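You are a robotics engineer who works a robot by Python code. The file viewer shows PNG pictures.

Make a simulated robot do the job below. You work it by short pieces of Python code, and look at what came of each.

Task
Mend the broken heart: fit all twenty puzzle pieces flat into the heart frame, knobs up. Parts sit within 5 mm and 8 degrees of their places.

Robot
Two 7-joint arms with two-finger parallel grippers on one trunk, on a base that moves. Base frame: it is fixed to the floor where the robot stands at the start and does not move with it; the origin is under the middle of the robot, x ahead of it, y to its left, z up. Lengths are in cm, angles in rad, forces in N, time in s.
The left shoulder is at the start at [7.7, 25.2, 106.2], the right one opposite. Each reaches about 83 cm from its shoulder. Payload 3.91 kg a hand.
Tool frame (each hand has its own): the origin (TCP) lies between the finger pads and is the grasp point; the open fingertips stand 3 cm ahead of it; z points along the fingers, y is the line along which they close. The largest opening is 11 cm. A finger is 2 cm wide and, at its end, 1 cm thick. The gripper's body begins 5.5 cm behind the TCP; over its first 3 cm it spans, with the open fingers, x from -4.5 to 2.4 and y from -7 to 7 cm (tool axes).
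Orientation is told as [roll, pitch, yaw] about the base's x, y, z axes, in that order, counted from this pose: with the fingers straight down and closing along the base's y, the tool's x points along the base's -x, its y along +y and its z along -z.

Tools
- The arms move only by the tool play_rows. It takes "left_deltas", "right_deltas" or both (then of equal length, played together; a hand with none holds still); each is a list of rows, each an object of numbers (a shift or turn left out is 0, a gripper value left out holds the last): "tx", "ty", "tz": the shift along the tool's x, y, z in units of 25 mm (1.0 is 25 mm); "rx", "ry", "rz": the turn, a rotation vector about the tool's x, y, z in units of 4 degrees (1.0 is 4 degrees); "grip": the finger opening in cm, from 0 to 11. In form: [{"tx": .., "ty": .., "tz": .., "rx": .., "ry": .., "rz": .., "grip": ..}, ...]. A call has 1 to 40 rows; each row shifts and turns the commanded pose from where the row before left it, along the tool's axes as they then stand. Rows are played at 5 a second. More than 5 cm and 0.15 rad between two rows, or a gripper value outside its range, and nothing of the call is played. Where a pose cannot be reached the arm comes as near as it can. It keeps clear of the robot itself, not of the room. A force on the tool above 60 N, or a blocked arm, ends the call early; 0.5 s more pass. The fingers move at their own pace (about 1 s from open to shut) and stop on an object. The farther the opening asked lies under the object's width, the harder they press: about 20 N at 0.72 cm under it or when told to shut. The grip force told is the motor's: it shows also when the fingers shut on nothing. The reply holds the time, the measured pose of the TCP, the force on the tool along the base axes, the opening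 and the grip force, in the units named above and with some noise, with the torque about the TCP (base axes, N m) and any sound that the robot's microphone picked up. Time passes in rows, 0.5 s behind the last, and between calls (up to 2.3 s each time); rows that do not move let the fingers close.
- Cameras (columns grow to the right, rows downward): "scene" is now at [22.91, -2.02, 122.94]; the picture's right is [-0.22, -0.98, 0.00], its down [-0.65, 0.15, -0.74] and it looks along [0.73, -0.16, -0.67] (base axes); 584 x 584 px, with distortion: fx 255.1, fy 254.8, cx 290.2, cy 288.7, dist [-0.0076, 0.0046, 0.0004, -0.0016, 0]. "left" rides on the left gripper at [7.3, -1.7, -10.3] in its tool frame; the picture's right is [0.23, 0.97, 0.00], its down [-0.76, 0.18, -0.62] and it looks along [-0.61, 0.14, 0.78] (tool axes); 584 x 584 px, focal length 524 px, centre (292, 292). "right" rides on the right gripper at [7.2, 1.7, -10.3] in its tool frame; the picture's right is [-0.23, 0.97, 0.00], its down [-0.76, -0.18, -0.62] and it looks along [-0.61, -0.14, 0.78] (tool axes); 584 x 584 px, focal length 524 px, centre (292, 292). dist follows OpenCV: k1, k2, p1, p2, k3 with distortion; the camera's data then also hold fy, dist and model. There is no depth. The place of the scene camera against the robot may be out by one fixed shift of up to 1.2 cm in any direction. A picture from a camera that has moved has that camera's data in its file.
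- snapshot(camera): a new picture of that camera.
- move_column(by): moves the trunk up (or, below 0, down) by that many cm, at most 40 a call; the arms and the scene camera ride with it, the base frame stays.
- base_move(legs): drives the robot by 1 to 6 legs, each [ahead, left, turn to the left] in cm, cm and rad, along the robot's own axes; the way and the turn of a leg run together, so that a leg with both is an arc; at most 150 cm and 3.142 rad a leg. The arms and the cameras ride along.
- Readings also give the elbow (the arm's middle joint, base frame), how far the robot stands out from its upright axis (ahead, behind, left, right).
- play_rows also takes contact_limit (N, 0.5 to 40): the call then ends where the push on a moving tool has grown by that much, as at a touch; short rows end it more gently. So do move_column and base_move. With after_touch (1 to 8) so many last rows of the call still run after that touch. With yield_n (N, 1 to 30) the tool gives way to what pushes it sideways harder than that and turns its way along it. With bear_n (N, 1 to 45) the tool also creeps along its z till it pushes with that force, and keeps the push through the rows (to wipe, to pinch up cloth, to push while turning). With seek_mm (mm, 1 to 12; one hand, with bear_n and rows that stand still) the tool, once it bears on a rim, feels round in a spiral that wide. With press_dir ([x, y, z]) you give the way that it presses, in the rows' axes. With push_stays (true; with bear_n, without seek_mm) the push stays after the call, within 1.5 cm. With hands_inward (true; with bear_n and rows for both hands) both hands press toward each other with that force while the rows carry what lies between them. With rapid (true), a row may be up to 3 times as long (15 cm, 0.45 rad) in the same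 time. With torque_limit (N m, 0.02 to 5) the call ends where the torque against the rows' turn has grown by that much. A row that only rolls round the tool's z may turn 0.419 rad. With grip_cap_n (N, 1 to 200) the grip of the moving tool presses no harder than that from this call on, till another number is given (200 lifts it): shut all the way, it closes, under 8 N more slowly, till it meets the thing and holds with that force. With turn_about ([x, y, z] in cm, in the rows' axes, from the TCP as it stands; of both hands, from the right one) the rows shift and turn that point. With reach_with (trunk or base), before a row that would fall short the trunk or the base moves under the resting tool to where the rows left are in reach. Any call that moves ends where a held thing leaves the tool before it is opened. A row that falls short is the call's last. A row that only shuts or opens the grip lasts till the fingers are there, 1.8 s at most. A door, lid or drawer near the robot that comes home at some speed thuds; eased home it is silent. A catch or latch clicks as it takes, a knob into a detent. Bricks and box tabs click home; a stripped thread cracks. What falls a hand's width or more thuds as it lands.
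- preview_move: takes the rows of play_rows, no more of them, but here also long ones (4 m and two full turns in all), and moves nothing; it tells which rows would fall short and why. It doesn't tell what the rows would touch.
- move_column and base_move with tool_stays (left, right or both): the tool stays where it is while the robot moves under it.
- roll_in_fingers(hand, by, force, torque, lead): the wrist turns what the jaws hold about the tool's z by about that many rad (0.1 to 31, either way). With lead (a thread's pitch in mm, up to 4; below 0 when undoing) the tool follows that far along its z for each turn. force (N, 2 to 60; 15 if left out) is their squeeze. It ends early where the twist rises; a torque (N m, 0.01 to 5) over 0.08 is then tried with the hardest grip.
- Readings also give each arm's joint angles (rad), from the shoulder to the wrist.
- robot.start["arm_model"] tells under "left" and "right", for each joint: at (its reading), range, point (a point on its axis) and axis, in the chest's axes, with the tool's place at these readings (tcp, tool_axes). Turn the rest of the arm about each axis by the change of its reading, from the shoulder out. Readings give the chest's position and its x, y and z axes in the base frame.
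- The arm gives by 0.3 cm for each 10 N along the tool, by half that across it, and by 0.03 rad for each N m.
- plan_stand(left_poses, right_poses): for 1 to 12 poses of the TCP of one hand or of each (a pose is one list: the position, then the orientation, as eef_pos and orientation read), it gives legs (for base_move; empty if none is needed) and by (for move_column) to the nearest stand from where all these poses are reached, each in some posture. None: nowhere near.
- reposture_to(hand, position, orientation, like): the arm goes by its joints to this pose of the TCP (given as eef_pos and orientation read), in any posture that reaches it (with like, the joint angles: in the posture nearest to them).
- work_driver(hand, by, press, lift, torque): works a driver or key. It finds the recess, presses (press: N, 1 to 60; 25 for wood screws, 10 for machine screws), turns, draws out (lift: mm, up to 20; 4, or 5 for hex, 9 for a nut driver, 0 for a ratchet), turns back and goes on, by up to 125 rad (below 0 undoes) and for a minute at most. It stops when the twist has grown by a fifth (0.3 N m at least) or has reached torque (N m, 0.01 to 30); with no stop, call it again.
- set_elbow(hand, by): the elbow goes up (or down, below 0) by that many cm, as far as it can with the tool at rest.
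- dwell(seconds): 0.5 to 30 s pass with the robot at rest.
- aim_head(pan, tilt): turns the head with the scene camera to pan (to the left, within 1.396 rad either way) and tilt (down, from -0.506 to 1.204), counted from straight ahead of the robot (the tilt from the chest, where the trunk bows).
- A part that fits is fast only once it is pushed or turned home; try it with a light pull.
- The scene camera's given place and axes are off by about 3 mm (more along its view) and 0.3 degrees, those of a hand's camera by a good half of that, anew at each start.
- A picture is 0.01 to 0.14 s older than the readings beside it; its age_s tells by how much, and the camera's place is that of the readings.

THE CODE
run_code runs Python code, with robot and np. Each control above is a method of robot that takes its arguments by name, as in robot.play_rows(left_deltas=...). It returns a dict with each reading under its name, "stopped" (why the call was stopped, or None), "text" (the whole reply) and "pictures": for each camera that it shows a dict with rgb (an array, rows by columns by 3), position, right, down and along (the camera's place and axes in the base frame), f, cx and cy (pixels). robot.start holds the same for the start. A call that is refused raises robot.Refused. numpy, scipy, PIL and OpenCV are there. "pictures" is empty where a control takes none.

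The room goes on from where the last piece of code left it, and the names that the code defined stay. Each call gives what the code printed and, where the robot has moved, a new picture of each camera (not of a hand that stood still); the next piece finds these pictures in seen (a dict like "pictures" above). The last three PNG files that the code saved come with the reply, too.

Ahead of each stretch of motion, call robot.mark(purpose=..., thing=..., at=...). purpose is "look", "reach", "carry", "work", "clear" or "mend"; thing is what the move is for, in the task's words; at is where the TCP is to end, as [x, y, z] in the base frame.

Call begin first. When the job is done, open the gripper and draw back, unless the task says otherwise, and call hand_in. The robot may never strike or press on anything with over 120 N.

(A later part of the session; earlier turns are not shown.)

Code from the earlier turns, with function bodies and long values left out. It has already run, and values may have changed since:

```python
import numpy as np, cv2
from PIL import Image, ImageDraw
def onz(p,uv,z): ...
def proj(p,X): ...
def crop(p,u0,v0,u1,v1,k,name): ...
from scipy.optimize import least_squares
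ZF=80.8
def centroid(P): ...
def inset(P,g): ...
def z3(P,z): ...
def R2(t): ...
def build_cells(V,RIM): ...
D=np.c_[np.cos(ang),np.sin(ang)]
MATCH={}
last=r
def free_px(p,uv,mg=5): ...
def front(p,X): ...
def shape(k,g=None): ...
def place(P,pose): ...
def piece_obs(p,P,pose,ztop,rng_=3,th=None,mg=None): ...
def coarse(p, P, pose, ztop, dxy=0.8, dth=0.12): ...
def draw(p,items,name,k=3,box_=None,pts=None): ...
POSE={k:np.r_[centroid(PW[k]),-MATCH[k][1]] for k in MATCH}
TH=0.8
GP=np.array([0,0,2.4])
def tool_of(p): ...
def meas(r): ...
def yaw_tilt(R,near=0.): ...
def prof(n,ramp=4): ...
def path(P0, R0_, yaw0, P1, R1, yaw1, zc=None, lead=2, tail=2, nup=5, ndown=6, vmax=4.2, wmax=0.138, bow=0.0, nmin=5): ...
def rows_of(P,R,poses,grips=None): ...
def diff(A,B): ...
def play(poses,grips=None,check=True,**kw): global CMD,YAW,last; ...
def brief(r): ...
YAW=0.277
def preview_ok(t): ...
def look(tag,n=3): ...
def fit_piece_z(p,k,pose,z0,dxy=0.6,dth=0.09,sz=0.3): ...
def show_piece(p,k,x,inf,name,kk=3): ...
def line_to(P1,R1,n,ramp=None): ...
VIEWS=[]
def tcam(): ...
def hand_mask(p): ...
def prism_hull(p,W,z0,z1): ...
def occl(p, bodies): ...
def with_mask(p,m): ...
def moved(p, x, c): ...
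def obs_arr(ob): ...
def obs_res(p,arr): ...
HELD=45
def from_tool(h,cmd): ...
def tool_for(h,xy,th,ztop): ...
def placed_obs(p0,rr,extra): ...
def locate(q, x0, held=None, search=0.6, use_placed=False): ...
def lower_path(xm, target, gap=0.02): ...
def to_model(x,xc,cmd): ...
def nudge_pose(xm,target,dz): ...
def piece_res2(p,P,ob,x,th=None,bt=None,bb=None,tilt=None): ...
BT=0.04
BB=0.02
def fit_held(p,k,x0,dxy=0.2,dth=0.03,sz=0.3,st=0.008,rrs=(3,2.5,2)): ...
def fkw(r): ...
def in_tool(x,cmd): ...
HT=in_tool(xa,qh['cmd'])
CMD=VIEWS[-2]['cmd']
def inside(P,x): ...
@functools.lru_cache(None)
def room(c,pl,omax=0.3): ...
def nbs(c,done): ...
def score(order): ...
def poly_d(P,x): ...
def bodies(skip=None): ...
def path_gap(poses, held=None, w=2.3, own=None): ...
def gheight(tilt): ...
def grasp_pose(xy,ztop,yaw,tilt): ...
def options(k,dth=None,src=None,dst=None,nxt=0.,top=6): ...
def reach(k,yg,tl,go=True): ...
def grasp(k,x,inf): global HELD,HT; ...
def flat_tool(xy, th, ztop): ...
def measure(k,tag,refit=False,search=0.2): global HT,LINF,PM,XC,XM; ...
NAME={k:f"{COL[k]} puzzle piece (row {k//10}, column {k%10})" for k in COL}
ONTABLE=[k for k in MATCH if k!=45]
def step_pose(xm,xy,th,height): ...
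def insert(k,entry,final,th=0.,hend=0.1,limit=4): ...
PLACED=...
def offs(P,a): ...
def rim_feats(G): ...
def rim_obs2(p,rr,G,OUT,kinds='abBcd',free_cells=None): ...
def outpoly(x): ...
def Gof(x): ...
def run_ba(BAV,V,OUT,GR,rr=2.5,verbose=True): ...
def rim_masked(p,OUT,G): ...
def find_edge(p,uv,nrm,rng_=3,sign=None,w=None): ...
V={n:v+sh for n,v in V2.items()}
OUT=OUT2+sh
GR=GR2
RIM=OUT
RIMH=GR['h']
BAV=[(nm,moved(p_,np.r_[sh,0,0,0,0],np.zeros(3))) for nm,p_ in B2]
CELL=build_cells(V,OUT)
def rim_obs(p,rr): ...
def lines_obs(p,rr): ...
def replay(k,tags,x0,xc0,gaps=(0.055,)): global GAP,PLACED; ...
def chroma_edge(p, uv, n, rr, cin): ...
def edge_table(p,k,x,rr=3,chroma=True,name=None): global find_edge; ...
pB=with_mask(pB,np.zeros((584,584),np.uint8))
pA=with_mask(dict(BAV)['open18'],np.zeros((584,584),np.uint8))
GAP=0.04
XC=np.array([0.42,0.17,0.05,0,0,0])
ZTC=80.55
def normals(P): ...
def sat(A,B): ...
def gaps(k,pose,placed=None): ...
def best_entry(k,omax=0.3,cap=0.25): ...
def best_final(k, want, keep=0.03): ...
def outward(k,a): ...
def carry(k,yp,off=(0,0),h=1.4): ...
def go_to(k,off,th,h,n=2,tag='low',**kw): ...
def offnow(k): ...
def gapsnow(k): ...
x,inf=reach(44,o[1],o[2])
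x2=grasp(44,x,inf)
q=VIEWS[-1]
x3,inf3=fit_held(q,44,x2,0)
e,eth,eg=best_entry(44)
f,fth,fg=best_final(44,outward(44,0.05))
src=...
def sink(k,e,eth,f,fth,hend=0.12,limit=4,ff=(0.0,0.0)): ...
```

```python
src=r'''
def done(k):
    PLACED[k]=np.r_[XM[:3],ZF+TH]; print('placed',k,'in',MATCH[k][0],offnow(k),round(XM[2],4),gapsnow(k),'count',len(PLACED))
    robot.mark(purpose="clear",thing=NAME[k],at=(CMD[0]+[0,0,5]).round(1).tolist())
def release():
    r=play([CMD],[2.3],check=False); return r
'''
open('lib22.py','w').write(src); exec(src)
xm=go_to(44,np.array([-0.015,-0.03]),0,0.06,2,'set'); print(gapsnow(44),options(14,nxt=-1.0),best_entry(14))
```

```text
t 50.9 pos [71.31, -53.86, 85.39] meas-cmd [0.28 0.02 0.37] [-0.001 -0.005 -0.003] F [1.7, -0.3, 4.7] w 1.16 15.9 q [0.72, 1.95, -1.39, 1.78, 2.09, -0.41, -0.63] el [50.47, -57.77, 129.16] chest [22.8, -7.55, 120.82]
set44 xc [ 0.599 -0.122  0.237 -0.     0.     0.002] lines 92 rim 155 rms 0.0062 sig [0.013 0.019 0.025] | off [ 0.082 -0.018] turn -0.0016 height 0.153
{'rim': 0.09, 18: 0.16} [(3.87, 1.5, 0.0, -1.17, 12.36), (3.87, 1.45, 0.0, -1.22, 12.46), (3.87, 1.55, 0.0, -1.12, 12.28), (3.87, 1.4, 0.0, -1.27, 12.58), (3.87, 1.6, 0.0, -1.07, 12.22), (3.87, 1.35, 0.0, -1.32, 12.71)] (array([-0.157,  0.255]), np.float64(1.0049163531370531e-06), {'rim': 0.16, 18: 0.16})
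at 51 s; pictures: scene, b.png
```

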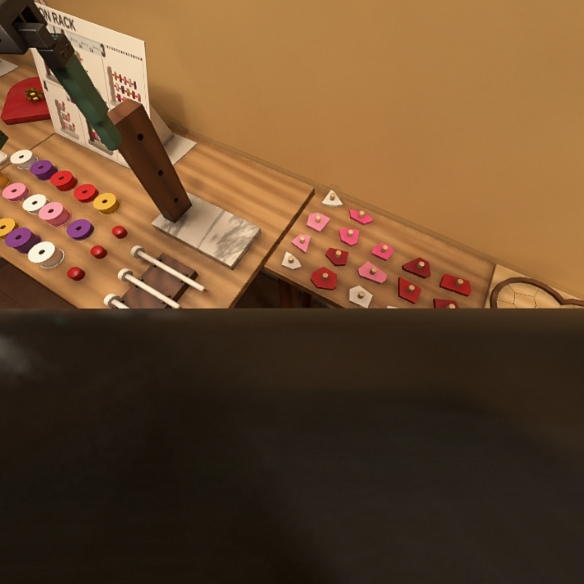

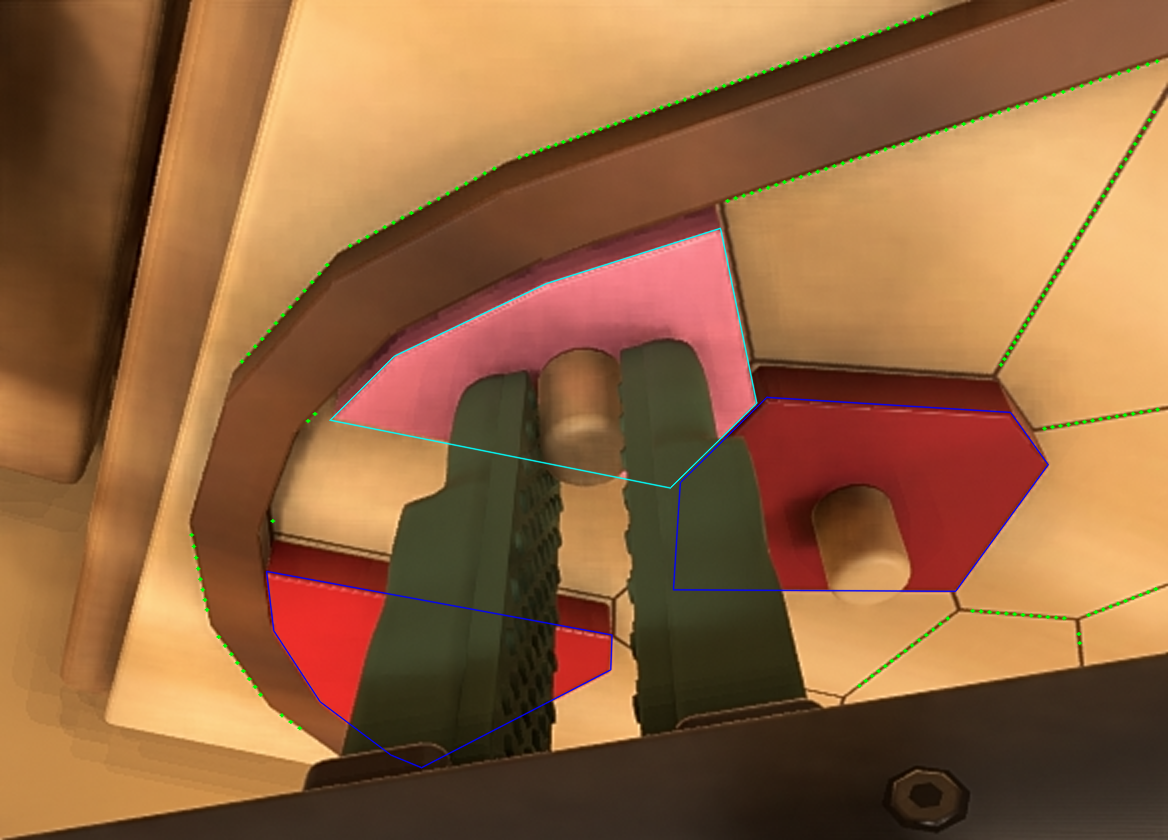

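```python
VW={v['tag']:v for v in VIEWS}
def posed(v): return moved(v,v['xc'],v['cmd'][0]+v['cmd'][1]@GP)
def multi(k,views,x0,rr=2.5,chroma=True):
    global find_edge
    P=shape(k); x=np.r_[x0,0]; fe=find_edge
    if chroma: find_edge=lambda p,uv,n,r,**kw: chroma_edge(p,uv,n,r,None)
    try:
        for it in range(3):
            OB=[[o for o in piece_obs(p,P,x[:3],x[3],rr,mg=3) if o[5]!=1] for p in views]
            s=least_squares(lambda y:np.concatenate([piece_res2(p,P,ob,y[:4],TH,BT,BB)-y[4] for p,ob in zip(views,OB)]),x,loss='soft_l1',f_scale=0.01); x=s.x
    finally: find_edge=fe
    print(k,x[:2]-centroid(CELL[MATCH[k][0]]),x[2:4],'g',GAP-x[4]); i0=0; ims=[]
    for p,ob in zip(views,OB):
        d=s.fun[i0:i0+len(ob)]; i0+=len(ob); I=np.array([o[0] for o in ob]); K=np.array([o[5] for o in ob])
        print('   ',[(int(i),int(K[I==i][0]),int((I==i).sum()),round(float(np.median(d[I==i])),3)) for i in sorted(set(I))])
    return x,OB
v=VW['low44']; pv=with_mask(posed(v),occl(v,[v['held']]))
xx,OB=multi(43,[pB,pv],PLACED[43]); xx2,OB2=multi(45,[pA,pv],PLACED[45])
draw(pv,[(z3(place(shape(k),x[:3]),x[3]),(0,255,255)) for k,x in ((43,xx),(45,xx2))],'a.png',4,box_=[120,160,530,370],pts=[o[3] for o in OB[1]+OB2[1]]);
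print([ (t,(VW[t]['xc'][:3]-(fkw(VW[t]['rd'])[0]-VW[t]['cmd'][0])).round(2)) for t in VW if 'xc' in VW[t]])
```

```text
43 [ 0.105 -0.015] [ 0.002 81.623] g 0.030989567092482895
    [(0, 0, 27, -0.001), (1, 2, 11, -0.001), (2, 2, 69, -0.002), (3, 0, 7, 0.006), (4, 0, 2, -0.005), (5, 0, 4, 0.01)]
    [(0, 0, 5, 0.054), (1, 0, 3, 0.003), (2, 2, 17, 0.01), (3, 0, 7, 0.074), (4, 0, 11, -0.028)]
45 [-0.044  0.072] [ 0.003 81.658] g 0.04509180118075678
    [(0, 2, 14, 0.067), (1, 2, 44, 0.002), (2, 0, 16, -0.006), (3, 0, 4, 0.005), (4, 0, 2, 0.021), (5, 0, 17, -0.013)]
    [(1, 2, 24, -0.005), (4, 0, 5, 0.04), (5, 0, 23, -0.001)]
[('over43', array([ 0.22,  0.16, -0.16])), ('down43', array([ 0.29,  0.15, -0.05])), ('set43', array([ 0.22,  0.14, -0.16])), ('open43', array([ 0.23,  0.13, -0.13])), ('over44', array([ 0.34, -0.08, -0.13])), ('low44', array([ 0.31, -0.12, -0.11])), ('down44', array([ 0.28, -0.14, -0.13])), ('set44', array([ 0.3 , -0.05, -0.17]))]
at 51 s; pictures: a.png
```

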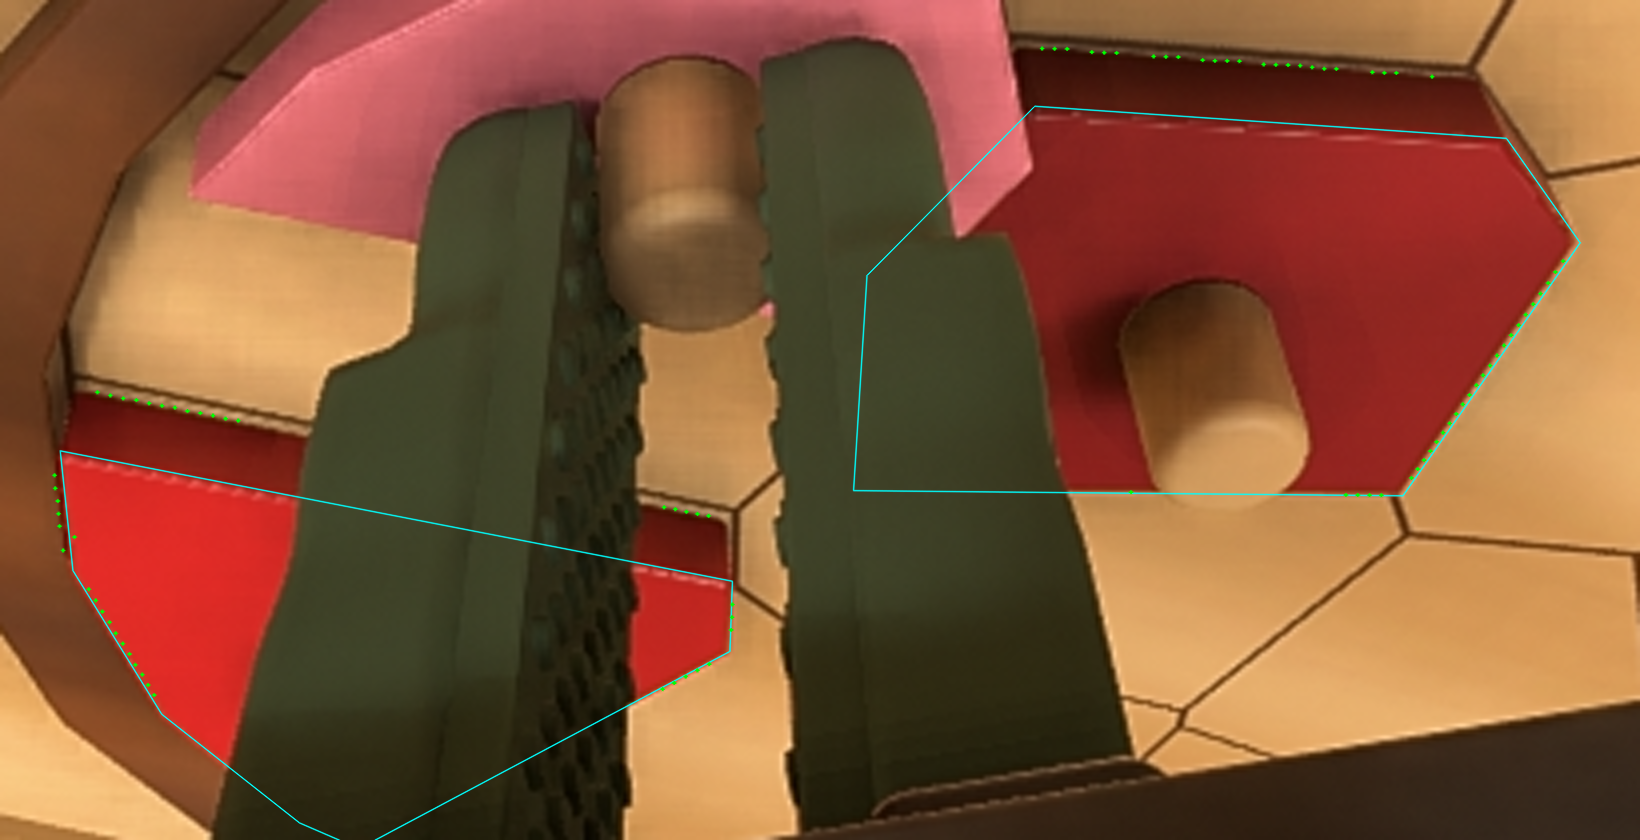

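```python
src=r'''
GAPR=0.015
_SH={}
def shape(k,g=None):
    c=MATCH[k][0]; key=(c,GAP,GAPR,id(CELL))
    if key not in _SH:
        P=CELL[c]; mid=(P+np.roll(P,-1,0))/2
        gs=np.array([GAPR if abs(poly_d(OUT,m))<0.02 else GAP for m in mid]); _SH[key]=inset(P,gs)-centroid(P)
    return _SH[key]
'''
open('lib23.py','w').write(src); exec(src)
def touch_h(k,over,down,x0,xc):
    v=VW[over]; x,inf=fit_held(v,k,x0,0.1,0.01,sz=1.0); h=in_tool(x,v['cmd']); v=VW[down]; xm=to_model(from_tool(h,v['cmd']),xc,v['cmd'])
    return np.r_[xm[:2]-centroid(CELL[MATCH[k][0]]),xm[3]-TH-ZF,inf['rms']*10]
for GAP,GAPR in ((0.04,0.04),(0.05,0.015),(0.05,0.0),(0.045,0.01),(0.05,-0.02)):
    print(GAP,GAPR,touch_h(45,'over18','down18e',np.r_[72.39,-48.84,0,82.86],np.array([0.221,0.077,-0.018,0,0.004,0.003])),touch_h(43,'over43','set43',np.r_[79.4,-53.35,0,83.15],np.array([0.431,0.222,0.158,-0.001,0,0.001])),touch_h(44,'over44','set44',VW['over44']['held'][1],VW['set44']['xc']))
```

```text
0.04 0.04 [-0.019  0.054 -0.016  0.059] [ 0.026 -0.067  0.1    0.079] [ 0.081 -0.019  0.155  0.061]
0.05 0.015 [-0.056  0.049  0.023  0.057] [ 0.009 -0.051  0.112  0.059] [0.096 0.007 0.147 0.059]
0.05 0.0 [-0.056  0.049  0.023  0.057] [ 0.019 -0.054  0.09   0.06 ] [0.118 0.028 0.12  0.057]
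0.045 0.01 [-0.037  0.052  0.004  0.058] [ 0.027 -0.061  0.086  0.058] [0.115 0.019 0.119 0.058]
0.05 -0.02 [-0.056  0.049  0.023  0.057] [ 0.033 -0.058  0.06   0.062] [0.148 0.056 0.083 0.054]
at 51 s; pictures: none, as the robot has not moved
```

```python
GAP,GAPR=0.045,0.03
for t in ('down18e','open18','over43','down43','set43','open43','low44','down44','set44'):
    rd=VW[t]['rd']; print(t,rd['right_contact_force'],rd['right_moment'])
v=VW['over44']
for st in (0.008,0.1):
    x,inf=fit_held(v,44,v['held'][1],0,sz=1,st=st); print(x,inf['rms'],inf['sig'])
a=VW['down44']['rgb'].astype(int)-VW['set44']['rgb']; b=VW['over44']['rgb'].astype(int)-VW['set44']['rgb']
Image.fromarray(np.hstack([np.clip(128+2*a,0,255)[80:260,150:400],np.clip(128+2*b,0,255)[80:260,150:400]]).astype(np.uint8)).resize((1500,540)).save('a.png')
crop(VW['set44'],120,80,420,280,5,'b.png')
```

```text
down18e [-0.3, 0.2, 2.0] [-0.06, -0.01, -0.03]
open18 [-0.1, 0.3, 0.8] [0.03, 0.01, -0.01]
over43 [-0.2, -0.3, -0.2] [0.0, 0.02, 0.0]
down43 [-2.0, 3.2, 0.7] [0.05, 0.05, -0.07]
set43 [-2.2, 2.9, 4.1] [0.08, 0.07, -0.1]
open43 [0.6, 0.6, 1.8] [0.01, -0.01, -0.01]
low44 [0.0, 0.0, -0.5] [-0.02, 0.0, 0.0]
down44 [-0.2, -0.1, -0.1] [-0.01, 0.01, -0.01]
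set44 [1.7, -0.3, 4.7] [-0.02, -0.01, 0.04]
[ 71.5   -53.873  -0.002  82.958   0.     -0.002] 0.006013890198866476 [0.02  0.014 0.005 0.038 0.007 0.009]
[ 71.505 -53.869  -0.005  82.95    0.005  -0.012] 0.0055618164184266395 [0.032 0.026 0.01  0.07  0.02  0.02 ]
at 51 s; pictures: a.png, b.png
```

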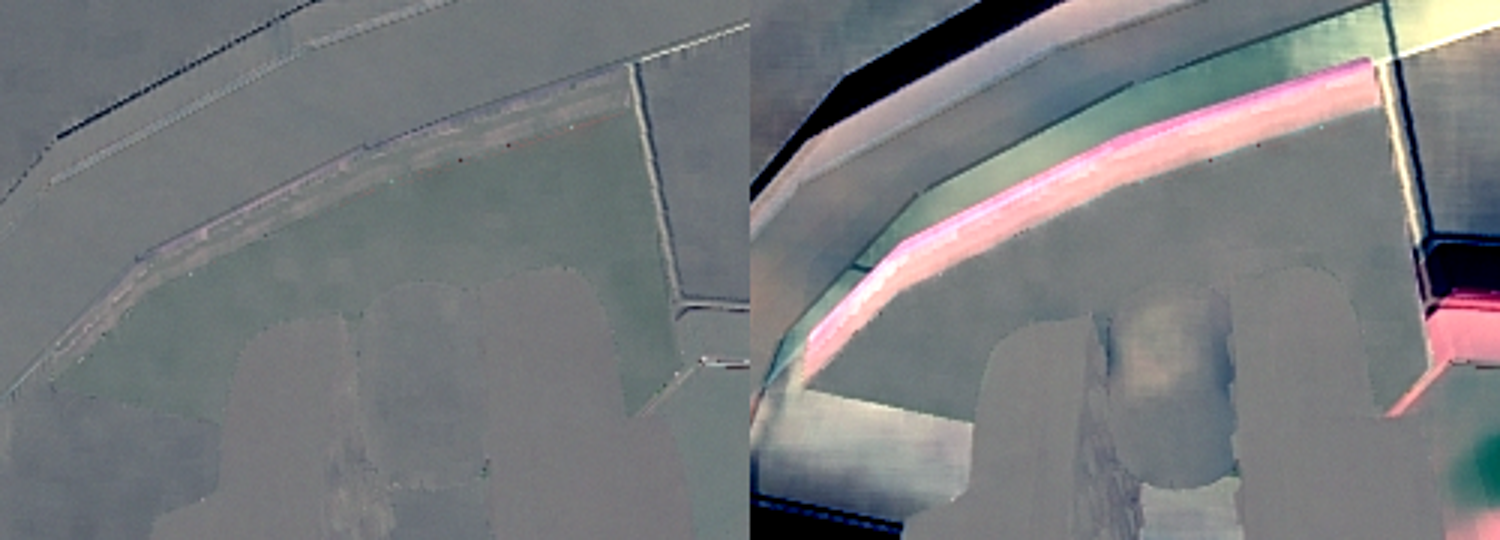

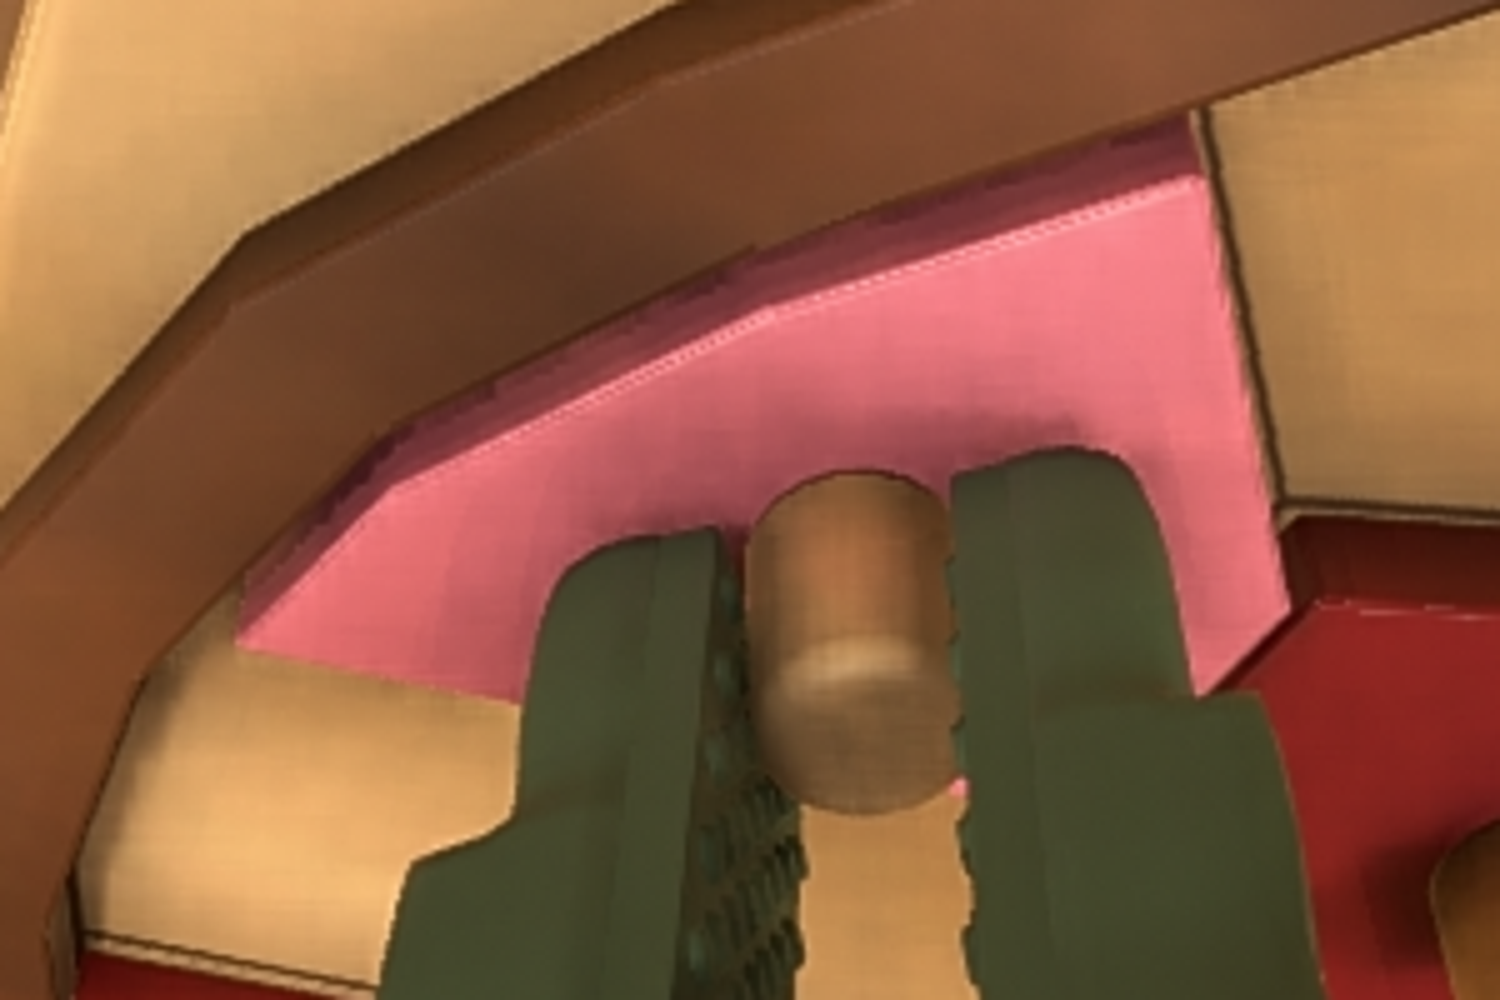

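```python
src=r'''
ZTOP=ZF+0.84
def set_depth(v,k,dz):
    # put the held piece dz higher along the camera's rays, refitting its place
    global HT
    xh=from_tool(HT,v['cmd']); cam=v['position']; X=np.r_[xh[:2],xh[3]]; X=X+(X-cam)*dz/(X[2]-cam[2])
    x,inf=fit_held(v,k,np.r_[X[:2],xh[2],X[2]],0,sz=0.0005,st=0.004,rrs=(2.5,2)); HT=in_tool(x,v['cmd']); return x,inf
'''
open('lib24.py','w').write(src); exec(src)
print(set_depth(VW['over44'],44,-0.11)[0])
XM=to_model(from_tool(HT,CMD),XC,CMD); print(offnow(44),XM[3]-TH-ZF)
P1=CMD[0]+[-0.06,-0.02,0.2]
r=play(line_to(P1,CMD[1],2),check=False); brief(r); xm=measure(44,'set44b'); print(gapsnow(44))
```

```text
[ 71.553 -53.833  -0.011  82.845  -0.017  -0.012]
[0.138 0.031] 0.04318997482620546
t 51.5 pos [71.17, -53.86, 85.48] meas-cmd [0.2  0.04 0.26] [-0.001  0.001 -0.001] F [0.3, -0.1, 0.5] w 1.16 16.3 q [0.72, 1.95, -1.39, 1.79, 2.09, -0.41, -0.62] el [50.31, -57.45, 129.39] chest [22.83, -7.56, 120.81]
set44b xc [ 0.526 -0.076  0.041 -0.     0.003 -0.003] lines 93 rim 157 rms 0.0063 sig [0.013 0.019 0.025] | off [0.001 0.057] turn -0.0152 height 0.047
{'rim': 0.09, 18: 0.09}
at 52 s; pictures: scene, b.png
```

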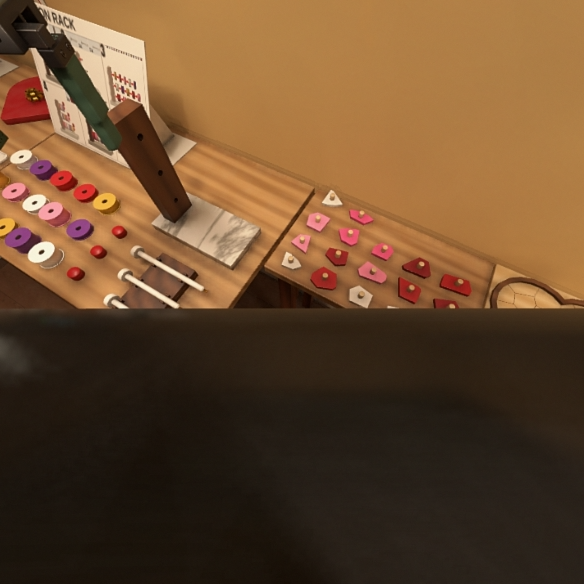

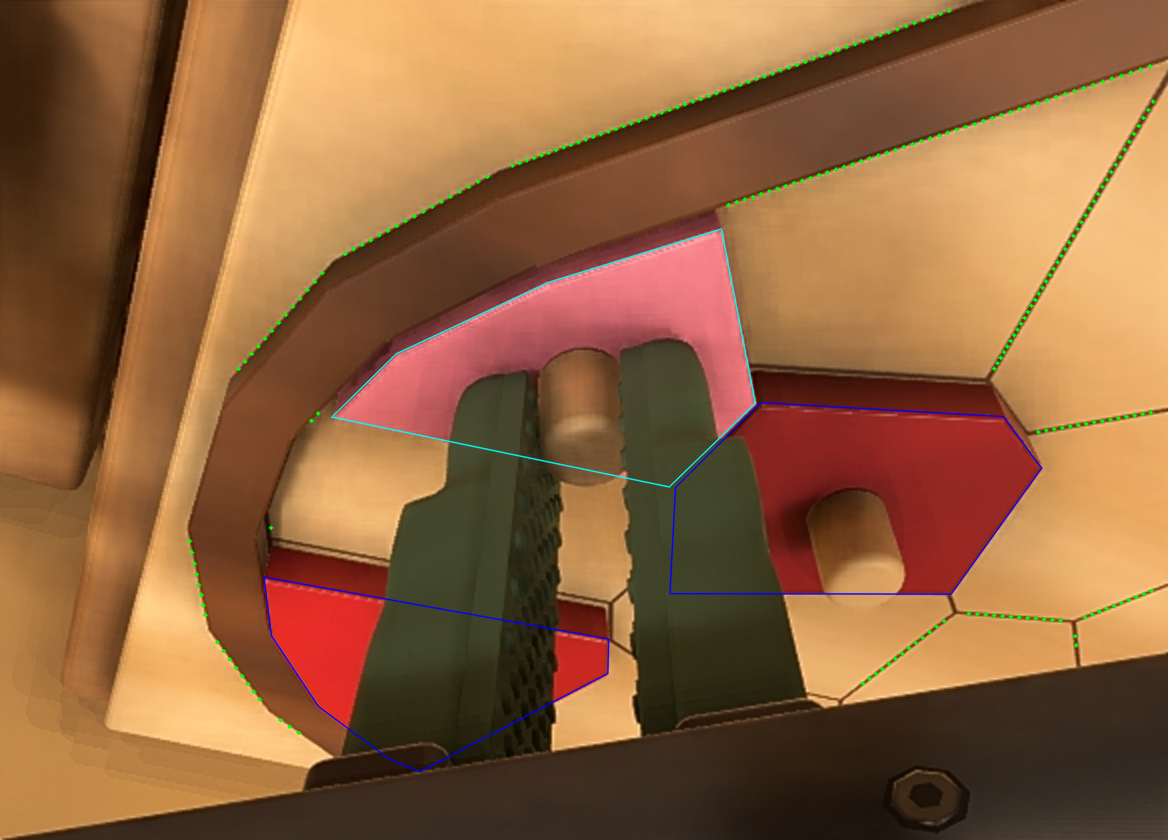

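```python
src=r'''
def fit_held(p,k,x0,dxy=0.2,dth=0.03,sz=0.3,st=0.006,rrs=(3,2.5,2),sg=0.011,zp=None):
    P=shape(k); x=np.r_[x0[:4],0,0,0]; zp=x0[3] if zp is None else zp
    if dxy: x[:3]=coarse(p,P,x[:3],x[3],dxy,dth)
    for rr in rrs:
        ob=piece_obs(p,P,x[:3],x[3],rr); kd=np.array([o[5] for o in ob]); xs=x.copy(); w=np.where(kd==1,0.15,1)
        def res(x):
            d=w*(piece_res2(p,P,ob,x,TH,BT,BB,x[4:6])-x[6]); d=np.sign(d)*0.01*np.sqrt(2*(np.sqrt(1+(d/0.01)**2)-1))
            return np.r_[d,0.01*(x[:3]-xs[:3]),0.03*(x[3]-zp)/sz,0.03*x[4:6]/st,0.03*x[6]/sg]
        s=least_squares(res,x,x_scale=[1,1,.3,1,.3,.3,.3]); x=s.x
    d=(piece_res2(p,P,ob,x,TH,BT,BB,x[4:6])-x[6])[kd!=1]; J=s.jac
    return x[:6],dict(n=int((kd!=1).sum()),rms=float(np.sqrt(np.mean(d**2))),sig=0.03*np.sqrt(np.diag(np.linalg.pinv(J.T@J))),ob=ob,d=d,dg=round(float(x[6]),3))
ZFK=80.58
def z_prior(): return ZFK-(fkw(last)[0]-CMD[0])[2]
def grasp(k,x,inf):
    global HT,HELD
    assert inf['rms']<0.03 and inf['n']>50 and abs(x[3]-ZTC)<0.45
    R=CMD[1]; yaw,tl=yaw_tilt(R,YAW); POSE[k]=x[:3].copy()
    ps=line_to(np.r_[x[:2],x[3]+gheight(tl)]-R@GP,R,4)
    r=play(ps+[ps[-1]],[None]*4+[0.3]); brief(r)
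    assert 1.05<r['right_grip_width']<1.3 and not r['stopped']
    q=look(f'grasp{k}'); xs,inf=fit_held(q,k,x,0.25,0.03,sz=1)
    x2,inf=fit_held(q,k,xs,0,sz=0.06,zp=z_prior()); print('held',x2,'by size %.2f by table %.2f'%(xs[3],z_prior()),inf['n'],round(inf['rms'],4),inf['dg'])
    assert inf['rms']<0.03
    HT=in_tool(x2,CMD); HELD=k
    if k in ONTABLE: ONTABLE.remove(k)
    return x2
'''
open('lib25.py','w').write(src); exec(src)
s_=open('lib13.py').read()
i=s_.index('def reach('); j=s_.index('def grasp('); t_=s_[i:j].replace("x,inf=fit_held(q,k,np.r_[POSE[k],ZTC],0.7,0.09)","x,inf=fit_held(q,k,np.r_[POSE[k],z_prior()],0.7,0.09,sz=0.08)")
i=s_.index('def measure('); t_+=s_[i:].replace("sz=0.08","sz=0.02").replace("inf['n'],round(inf['rms'],4)); pts","inf['n'],round(inf['rms'],4),inf['dg']); pts")
i=s_.index('def options('); j=s_.index('def reach('); t_+=s_[i:j].replace("top=6)","top=3,want=0.)").replace("(0,0.1,0.2,0.3,0.4)","(-0.2,-0.1,0,0.1,0.2,0.3,0.4)").replace("2.5*tl","2.5*abs(tl-want)")
open('lib26.py','w').write(t_); exec(t_)
XM[2]=-0.007; done(44)
o=options(14,nxt=-1.1)[0]; print(o); x,inf=reach(14,o[1],o[2])
```

```text
placed 44 in 7 [0.001 0.057] -0.007 {'rim': 0.11, 18: 0.1} count 3
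(3.82, 1.5, 0.0, -1.17, 12.36)
reach 14 17 rows, bow 0 gap (0.54, ('finger-knob', 44, 0))
t 55.9 pos [60.97, -13.28, 87.95] meas-cmd [ 0.19 -0.03  0.  ] [-0.008  0.003  0.004] F [-0.1, 0.5, 0.2] w 2.27 0.1 q [0.82, 0.89, -0.82, 2.31, 0.99, -1.82, 0.12] el [59.74, -43.39, 100.98] chest [22.82, -7.57, 120.83]
seen [ 60.402 -12.932   2.655  80.578  -0.001  -0.002] expected [ 60.775 -13.25    2.67 ] 130 0.0075
at 56 s; pictures: scene, right, a.png
```

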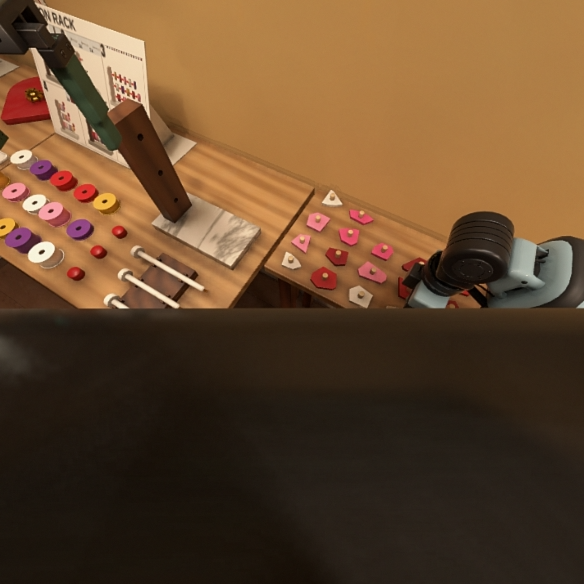

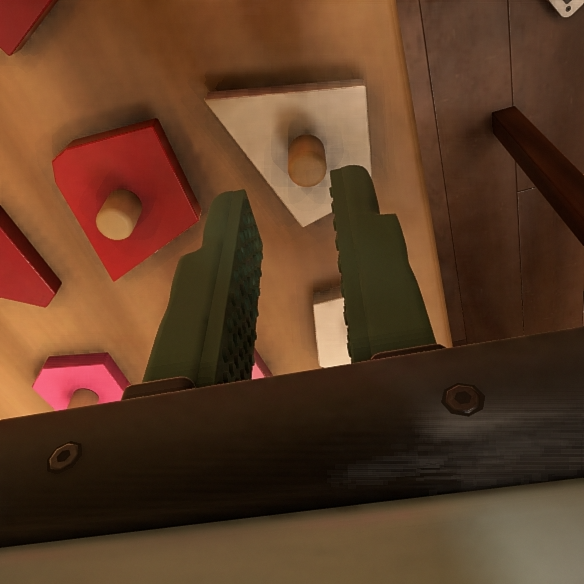

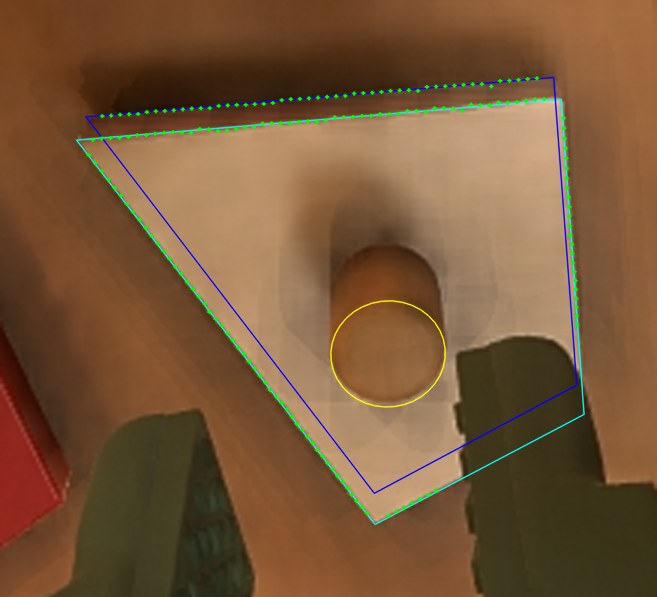

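```python
k=14; x2=grasp(k,x,inf)
e,eth,eg=best_entry(k); f,fth,fg=best_final(k,outward(k,0.05)); print(e,eg,f,fg)
xm=carry(k,-1.15,e); print(gapsnow(k))
```

```text
t 57.6 pos [60.54, -12.86, 84.06] meas-cmd [0.14 0.07 0.08] [-0.008  0.003  0.004] F [0.0, 0.3, 0.3] w 1.18 17.2 q [0.77, 0.87, -0.87, 2.25, 0.89, -1.74, 0.09] el [58.7, -43.37, 99.62] chest [22.81, -7.57, 120.83]
held [ 60.399 -13.038   2.656  80.549   0.001  -0.001] by size 80.60 by table 80.52 106 0.0074 0.007
[-0.147  0.261] {'rim': 0.16, 18: 0.16, 7: 0.33} [-0.027 -0.037] {'rim': 0.03, 18: 0.15, 7: 0.03}
carry 14 28 rows, bow 0 gap (1.47, ('piece-knob', 45, 22))
t 63.4 pos [67.86, -49.7, 86.43] meas-cmd [0.13 0.11 0.04] [-0.005  0.004  0.007] F [0.5, 0.2, 0.6] w 1.18 16.8 q [0.53, 1.99, -1.16, 1.98, 1.7, -0.58, 1.72] el [51.96, -56.23, 131.31] chest [22.87, -7.66, 120.82]
in hand [ 0.007  0.004 -0.001  0.004] [0.001 0.002] 107 0.0061 0.01
over14 xc [ 0.554  0.35   0.037 -0.004  0.002  0.004] lines 70 rim 82 rms 0.0124 sig [0.012 0.018 0.02 ] | off [-0.115  0.687] turn 0.0060 height 1.401
{'rim': 0.46, 18: -0.02}
at 63 s; pictures: scene, right, b.png
```

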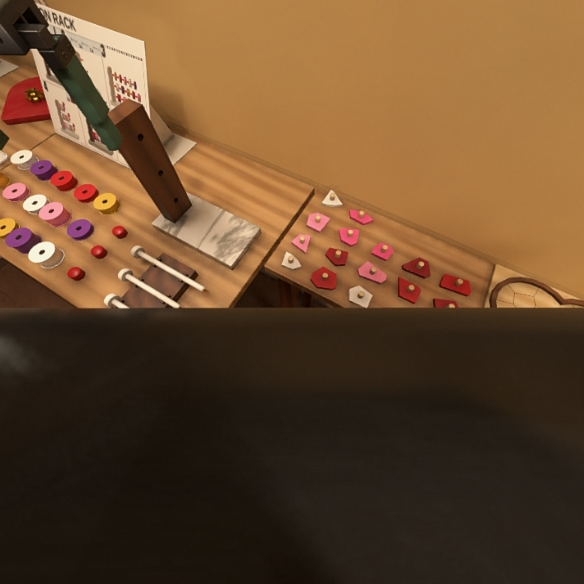

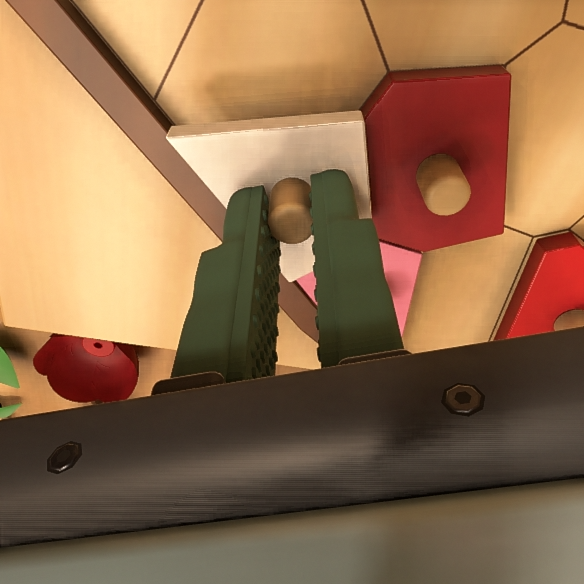

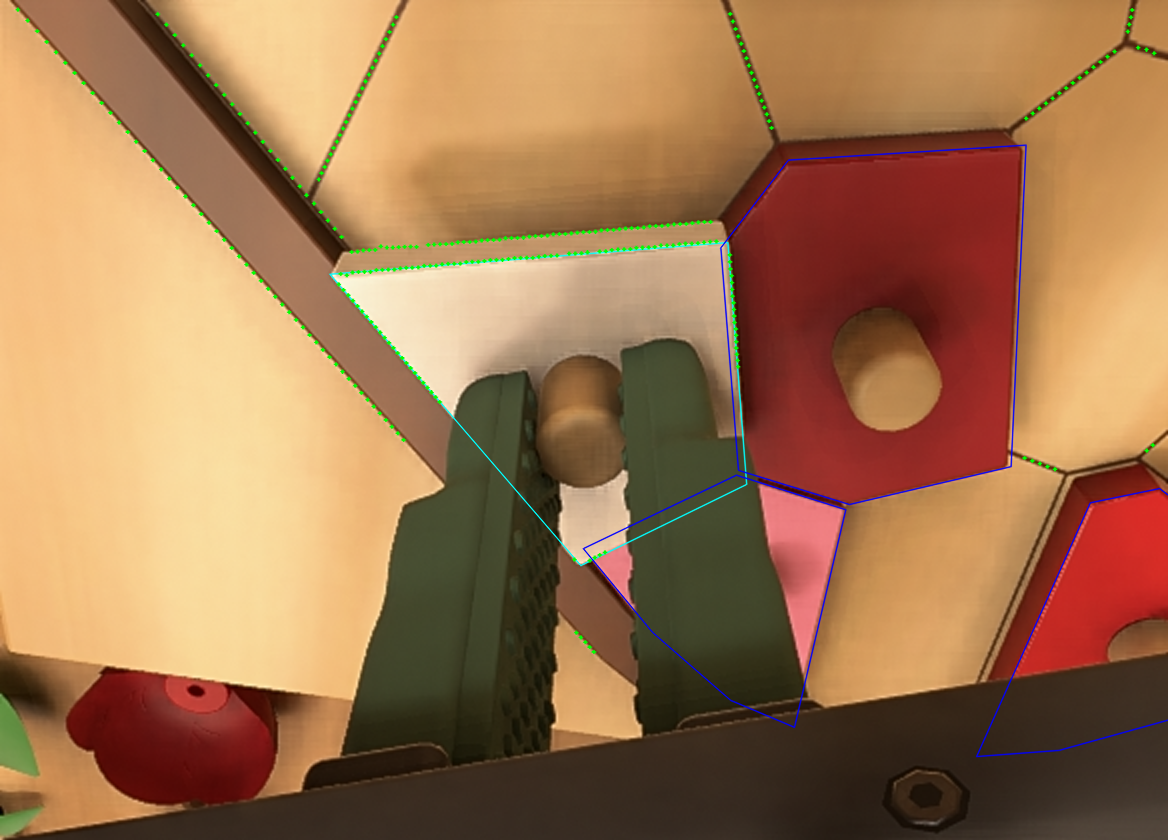

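```python
src=r'''
KR,KH=0.6,1.55; KOFF={}
def knob_obs(p,c,ztop,rr=2.5):
    a=np.deg2rad(np.arange(0,360,9)); n=np.c_[np.cos(a),np.sin(a)]; d=c-p['position'][:2]; d=d/np.linalg.norm(d); far=n@d>0
    z=np.where(far,ztop+KH,ztop); X=np.c_[c+KR*n,z]; uv=proj(p,X); t=proj(p,X+np.c_[-n[:,1],n[:,0],0*a]*1e-3)-uv; t/=np.linalg.norm(t,axis=1,keepdims=True); nn=np.c_[t[:,1],-t[:,0]]
    ok=free_px(p,uv,rr+2)
    if not ok.any(): return []
    off,s=find_edge(p,uv[ok],nn[ok],rr); uv=uv[ok]+off[:,None]*nn[ok]; far=far[ok]
    return [(uv[i],far[i]) for i in range(len(uv)) if s[i]>5]
def knob_res(p,ob,c,ztop,r=None,h=None):
    if not ob: return np.zeros(0)
    far=np.array([o[1] for o in ob]); W=onz(p,[o[0] for o in ob],ztop+(KH if h is None else h)*far)[:,:2]
    return np.linalg.norm(W-c,axis=1)-(KR if r is None else r)
def knob_calib(k,v,x):
    c=x[:2].copy()
    for rr in (3,2):
        ob=knob_obs(v,c,x[3],rr); s=least_squares(lambda y:np.r_[knob_res(v,ob,y[:2],x[3],y[2],y[3]),0.01*(y[2]-KR),0.01*(y[3]-KH)],np.r_[c,KR,KH],loss='soft_l1',f_scale=0.01); c=s.x[:2]
    s2=least_squares(lambda y:knob_res(v,ob,y,x[3]),c,loss='soft_l1',f_scale=0.01)
    return R2(-x[2])@(c-x[:2]),s.x[2:],R2(-x[2])@(s2.x-x[:2]),np.std(s.fun)
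'''
open('lib27.py','w').write(src); exec(src)
VW={v['tag']:v for v in VIEWS}
for k_,x0 in ((45,[82.25,-22.96,-0.276,80.5]),(43,[82.15,-4.13,0.455,80.6]),(44,[82.0,-13.16,-0.688,80.6]),(14,[60.4,-12.93,2.655,80.58])):
    v=VW[f'hover{k_}']; x_,i_=fit_held(v,k_,np.array(x0),0.15,0.01,sz=0.06,zp=ZFK-(fkw(v['rd'])[0]-v['cmd'][0])[2]); print(k_,x_,i_['dg'],*knob_calib(k_,v,x_),centroid(shape(k_)))
for kd in 'lr': print(kd,np.std(LINF['d'][LINF['kd']==kd]))
ob=rim_obs2(PM,2,GR,OUT); F=rim_feats(GR)
for kd in 'abBcd':
    o=[a for a in ob if a[2]==kd]
    if o:
        PO=offs(OUT,F[kd][0]); d=obs_res(PM,obs_arr([(PO[a[0]],PO[a[1]],ZF+F[kd][1],a[3]) for a in o])); print(kd,len(o),d[::6].round(2))
```

```text
45 [ 82.317 -22.97   -0.274  80.449   0.004  -0.009] 0.004 [0.077 0.012] [0.645 1.444] [0.031 0.006] 0.007690325858660389 [-0.002 -0.001]
43 [82.117 -4.133  0.454 80.627  0.     0.001] -0.005 [ 0.062 -0.044] [0.644 1.423] [ 0.021 -0.017] 0.004878312595930018 [ 0.007 -0.007]
44 [ 82.033 -13.16   -0.688  80.647   0.001  -0.005] 0.007 [0.004 0.014] [0.64  1.496] [-0.012 -0.005] 0.014376246949603232 [-0.007 -0.002]
14 [ 60.402 -12.931   2.655  80.573  -0.     -0.002] 0.004 [ 0.007 -0.026] [0.651 1.396] [0.006 0.006] 0.028413238327317916 [-0.001 -0.006]
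l 0.002454126343291737
r 0.01627431453326886
a 26 [0.03 0.03 0.03 0.03 0.03]
B 37 [0.04 0.04 0.04 0.04 0.04 0.06 0.04]
c 57 [-0.01 -0.01 -0.02 -0.01 -0.01 -0.01 -0.01 -0.01 -0.01 -0.01]
at 63 s; pictures: none, as the robot has not moved
```

```python
KR,KH=0.645,1.45
src=r'''
def ba_view(v):
    p=moved(v,v['xc'],v['cmd'][0]+v['cmd'][1]@GP)
    return (v['tag'],with_mask(p,np.maximum(occl(v,[v['held']]),occl(p,list(v['placed'].items())))))
def rebuild(verbose=True):
    global BAV,V,OUT,GR,RIM,RIMH,CELL,_SH
    B2,V2,O2,G2=run_ba(BAV,V,OUT,GR,2.5,verbose=False); B2,V2,O2,G2=run_ba(B2,V2,O2,G2,2,verbose=verbose)
    ii=[n for n in V if not n.startswith('b')]; A=np.array([V[n] for n in ii]); B=np.array([V2[n] for n in ii]); sh=(A-B).mean(0)
    print('affine',np.linalg.lstsq(np.c_[A-A.mean(0),np.ones(len(A))],B-A,rcond=None)[0].round(4).tolist(),G2)
    print('outline moved',(((O2+sh-OUT)*normals(OUT)).sum(1)).round(2))
    old={k:centroid(P) for k,P in CELL.items()}
    V={n:v+sh for n,v in V2.items()}; OUT=O2+sh; GR=G2; RIM=OUT; RIMH=GR['h']; BAV=[(nm,moved(p_,np.r_[sh,0,0,0,0],np.zeros(3))) for nm,p_ in B2]
    CELL=build_cells(V,OUT); _SH={}
    for k in PLACED: c=MATCH[k][0]; PLACED[k][:2]+=centroid(CELL[c])-old[c]
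'''
open('lib28.py','w').write(src); exec(src)
s_=open('lib16.py').read().replace("wp[6*ih:6*ih+6]=[10,10,10,1,1,300]","wp[6*ih:6*ih+6]=[10,10,10,10,10,300]"); open('lib16.py','w').write(s_); exec(s_)
BAV+=[ba_view(VW[t]) for t in ('over44','down44','over14')]
rebuild()
```

```text
Rr [-0.008 -0.002 -0.005  0.     0.    -0.   ] lines 0.0087 {'b': (36, -0.001, 0.01), 'd': (64, 0.001, 0.007)}
H1 [ 0. -0.  0. -0.  0.  0.] lines 0.0048 {'a': (46, 0.007, 0.008), 'B': (33, -0.017, 0.012), 'c': (61, 0.002, 0.013), 'd': (48, 0.0, 0.003)}
H2 [-0.001  0.001 -0.002 -0.     0.    -0.   ] lines 0.0049 {'a': (46, 0.006, 0.007), 'B': (33, -0.02, 0.013), 'c': (61, 0.002, 0.014), 'd': (49, 0.0, 0.004)}
H3 [ 0.004  0.012 -0.013 -0.     0.001 -0.   ] lines 0.0032 {'a': (36, -0.001, 0.006), 'B': (9, -0.015, 0.004), 'c': (40, 0.001, 0.009), 'd': (14, 0.0, 0.004)}
over18 [-0.016 -0.    -0.001  0.     0.     0.   ] lines 0.0029 {'a': (65, -0.003, 0.009), 'B': (43, 0.005, 0.01), 'c': (35, 0.003, 0.008)}
open18 [-0.017  0.    -0.001  0.     0.     0.   ] lines 0.0039 {'a': (44, -0.007, 0.009), 'B': (37, 0.004, 0.011), 'c': (22, 0.003, 0.004)}
over43 [-0.02   0.005 -0.007 -0.     0.    -0.   ] lines 0.0024 {'a': (85, -0.003, 0.007), 'B': (79, -0.001, 0.012), 'c': (55, -0.0, 0.005)}
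open43 [-0.018  0.002 -0.003 -0.     0.     0.   ] lines 0.0029 {'a': (70, -0.002, 0.006), 'B': (70, -0.002, 0.012), 'c': (55, 0.002, 0.005)}
over44 [-0.015  0.002 -0.006  0.     0.     0.   ] lines 0.0023 {'b': (86, 0.001, 0.003), 'c': (18, -0.003, 0.004), 'd': (68, -0.001, 0.002)}
down44 [-0.016  0.002 -0.006  0.     0.     0.   ] lines 0.0017 {'b': (51, -0.0, 0.002), 'c': (19, -0.001, 0.004), 'd': (83, -0.0, 0.001)}
over14 [-0.014  0.004 -0.007 -0.     0.     0.   ] lines 0.0031 {'a': (25, 0.008, 0.003), 'B': (27, 0.024, 0.003), 'c': (57, -0.011, 0.008)}
affine [[-0.0013, 0.0], [-0.0001, -0.0007], [-0.0544, 0.0005]] {'a': 0.04448338406529672, 'h': 0.6494959977268923, 'bv': 0.05410020378045956, 'w': 1.1995379041121885, 'wd': -0.015027056442161657, 'px': -0.03217908160246602, 'hw': 0.03}
outline moved [-0.   -0.01 -0.01 -0.01 -0.01 -0.01 -0.   -0.    0.01  0.02  0.02  0.01  0.02  0.03  0.01 -0.   -0.01 -0.01 -0.01 -0.01 -0.01 -0.01 -0.01 -0.01]
at 63 s; pictures: none, as the robot has not moved
```

```python
src=r'''
XCD=[]   # (yaw, xc) at first arrival over a place
def xc_guess(yaw):
    A=[];b=[]
    for y,x in XCD:
        c,s=np.cos(y),np.sin(y); A+=[[1,0,c,-s],[0,1,s,c]]; b+=list(x[:2])
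    A+=[[0,0,.3,0],[0,0,0,.3]]; b+=[0,0]; s=np.linalg.lstsq(np.array(A),np.array(b),rcond=None)[0]
    return np.r_[s[:2]+R2(yaw)@s[2:],np.mean([x[2] for y,x in XCD]),np.mean([x[3:] for y,x in XCD],0)],s
def refine_placed(pm,held=None,only=None,apply=True,draw_=None):
    out={}; pts=[]
    for k,x in PLACED.items():
        if only and k not in only: continue
        if not front(pm,z3(place(shape(k),x[:3]),x[3]+1.6)): continue
        u=proj(pm,np.r_[x[:2],x[3]])[0]
        if u[0]<-80 or u[0]>660 or u[1]<-80 or u[1]>440: continue
        m=occl(pm,[held]) if held else np.zeros((584,584),np.uint8)
        for k2,x2 in PLACED.items():
            if k2!=k and front(pm,[np.r_[x2[:2],x2[3]+1.6]]): cv2.fillConvexPoly(m,prism_hull(pm,0.7*D[::20]+x2[:2],x2[3],x2[3]+1.6),1)
        p=with_mask(pm,m); P=shape(k); y=x[:3].copy()
        for rr in (3,2):
            ko=knob_obs(p,y[:2],ZTOP,rr); eo=[o for o in piece_obs(p,P,y,ZTOP,rr) if o[5]==0]
            W=place(P,y); N=normals(W); eo=[o for o in eo if -N[o[0]]@(pm['position'][:2]-W[o[0]])/(pm['position'][2]-ZTOP)>0.2]
            if len(ko)+len(eo)<12: break
            def res(y):
                d=np.r_[0.8*knob_res(p,ko,y[:2],ZTOP),piece_res2(p,P,eo,np.r_[y,ZTOP],TH,BT,BB) if eo else []]; d=np.sign(d)*0.012*np.sqrt(2*(np.sqrt(1+(d/0.012)**2)-1))
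                return np.r_[d,0.06*(y-x[:3])/[0.05,0.05,0.008]]
            s=least_squares(res,y,x_scale=[1,1,.3]); y=s.x
        else:
            out[k]=(y,len(ko),len(eo),float(np.std(s.fun[:-3]))); pts+=[o[0] for o in ko]+[o[3] for o in eo]
    for k,(y,a,b,rms) in out.items():
        print('  cell',MATCH[k][0],'off',(y[:2]-centroid(CELL[MATCH[k][0]])).round(2),'%.3f'%y[2],'change',(y-PLACED[k][:3]).round(2),a,b,'%.3f'%rms)
        if apply and rms<0.025: PLACED[k][:3]=y
    if draw_: draw(pm,[(z3(place(shape(k),y[0]),ZTOP),(0,255,255)) for k,y in out.items()],draw_,2,box_=[0,0,584,420],pts=pts)
    return out
'''
open('lib29.py','w').write(src); exec(src)
PLACED[45][:2]=centroid(CELL[18])+[-0.03,0.072]
for k_ in PLACED: PLACED[k_][3]=ZTOP
XCD+=[(0.28,np.array([0.47,0.14,-0.05,-0.005,0,0])),(-0.4,np.array([0.44,0.28,-0.1,0,0,0])),(0.69,VW['over44']['xc']),(-1.15,VW['over14']['xc'])]
print(xc_guess(0))
xm=measure(14,'over14b',refit=True)
refine_placed(PM,(14,XM),draw_='a.png');
```

```text
(array([ 0.435,  0.148, -0.021, -0.002,  0.001,  0.   ]), array([ 0.672,  0.156, -0.238, -0.008]))
in hand [-0.005  0.005  0.     0.001] [-0.001  0.   ] 107 0.0058 0.001
over14b xc [ 0.573  0.351  0.051 -0.006  0.005  0.005] lines 71 rim 82 rms 0.0075 sig [0.013 0.016 0.019] | off [-0.096  0.695] turn 0.0068 height 1.415
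  cell 18 off [-0.03  0.05] 0.002 change [ 0.   -0.02 -0.  ] 40 83 0.015
  cell 5 off [ 0.13 -0.02] 0.002 change [0.02 0.   0.  ] 13 0 0.018
  cell 7 off [-0.03  0.07] -0.007 change [-0.03  0.01 -0.  ] 0 17 0.007
at 63 s; pictures: b.png, a.png
```

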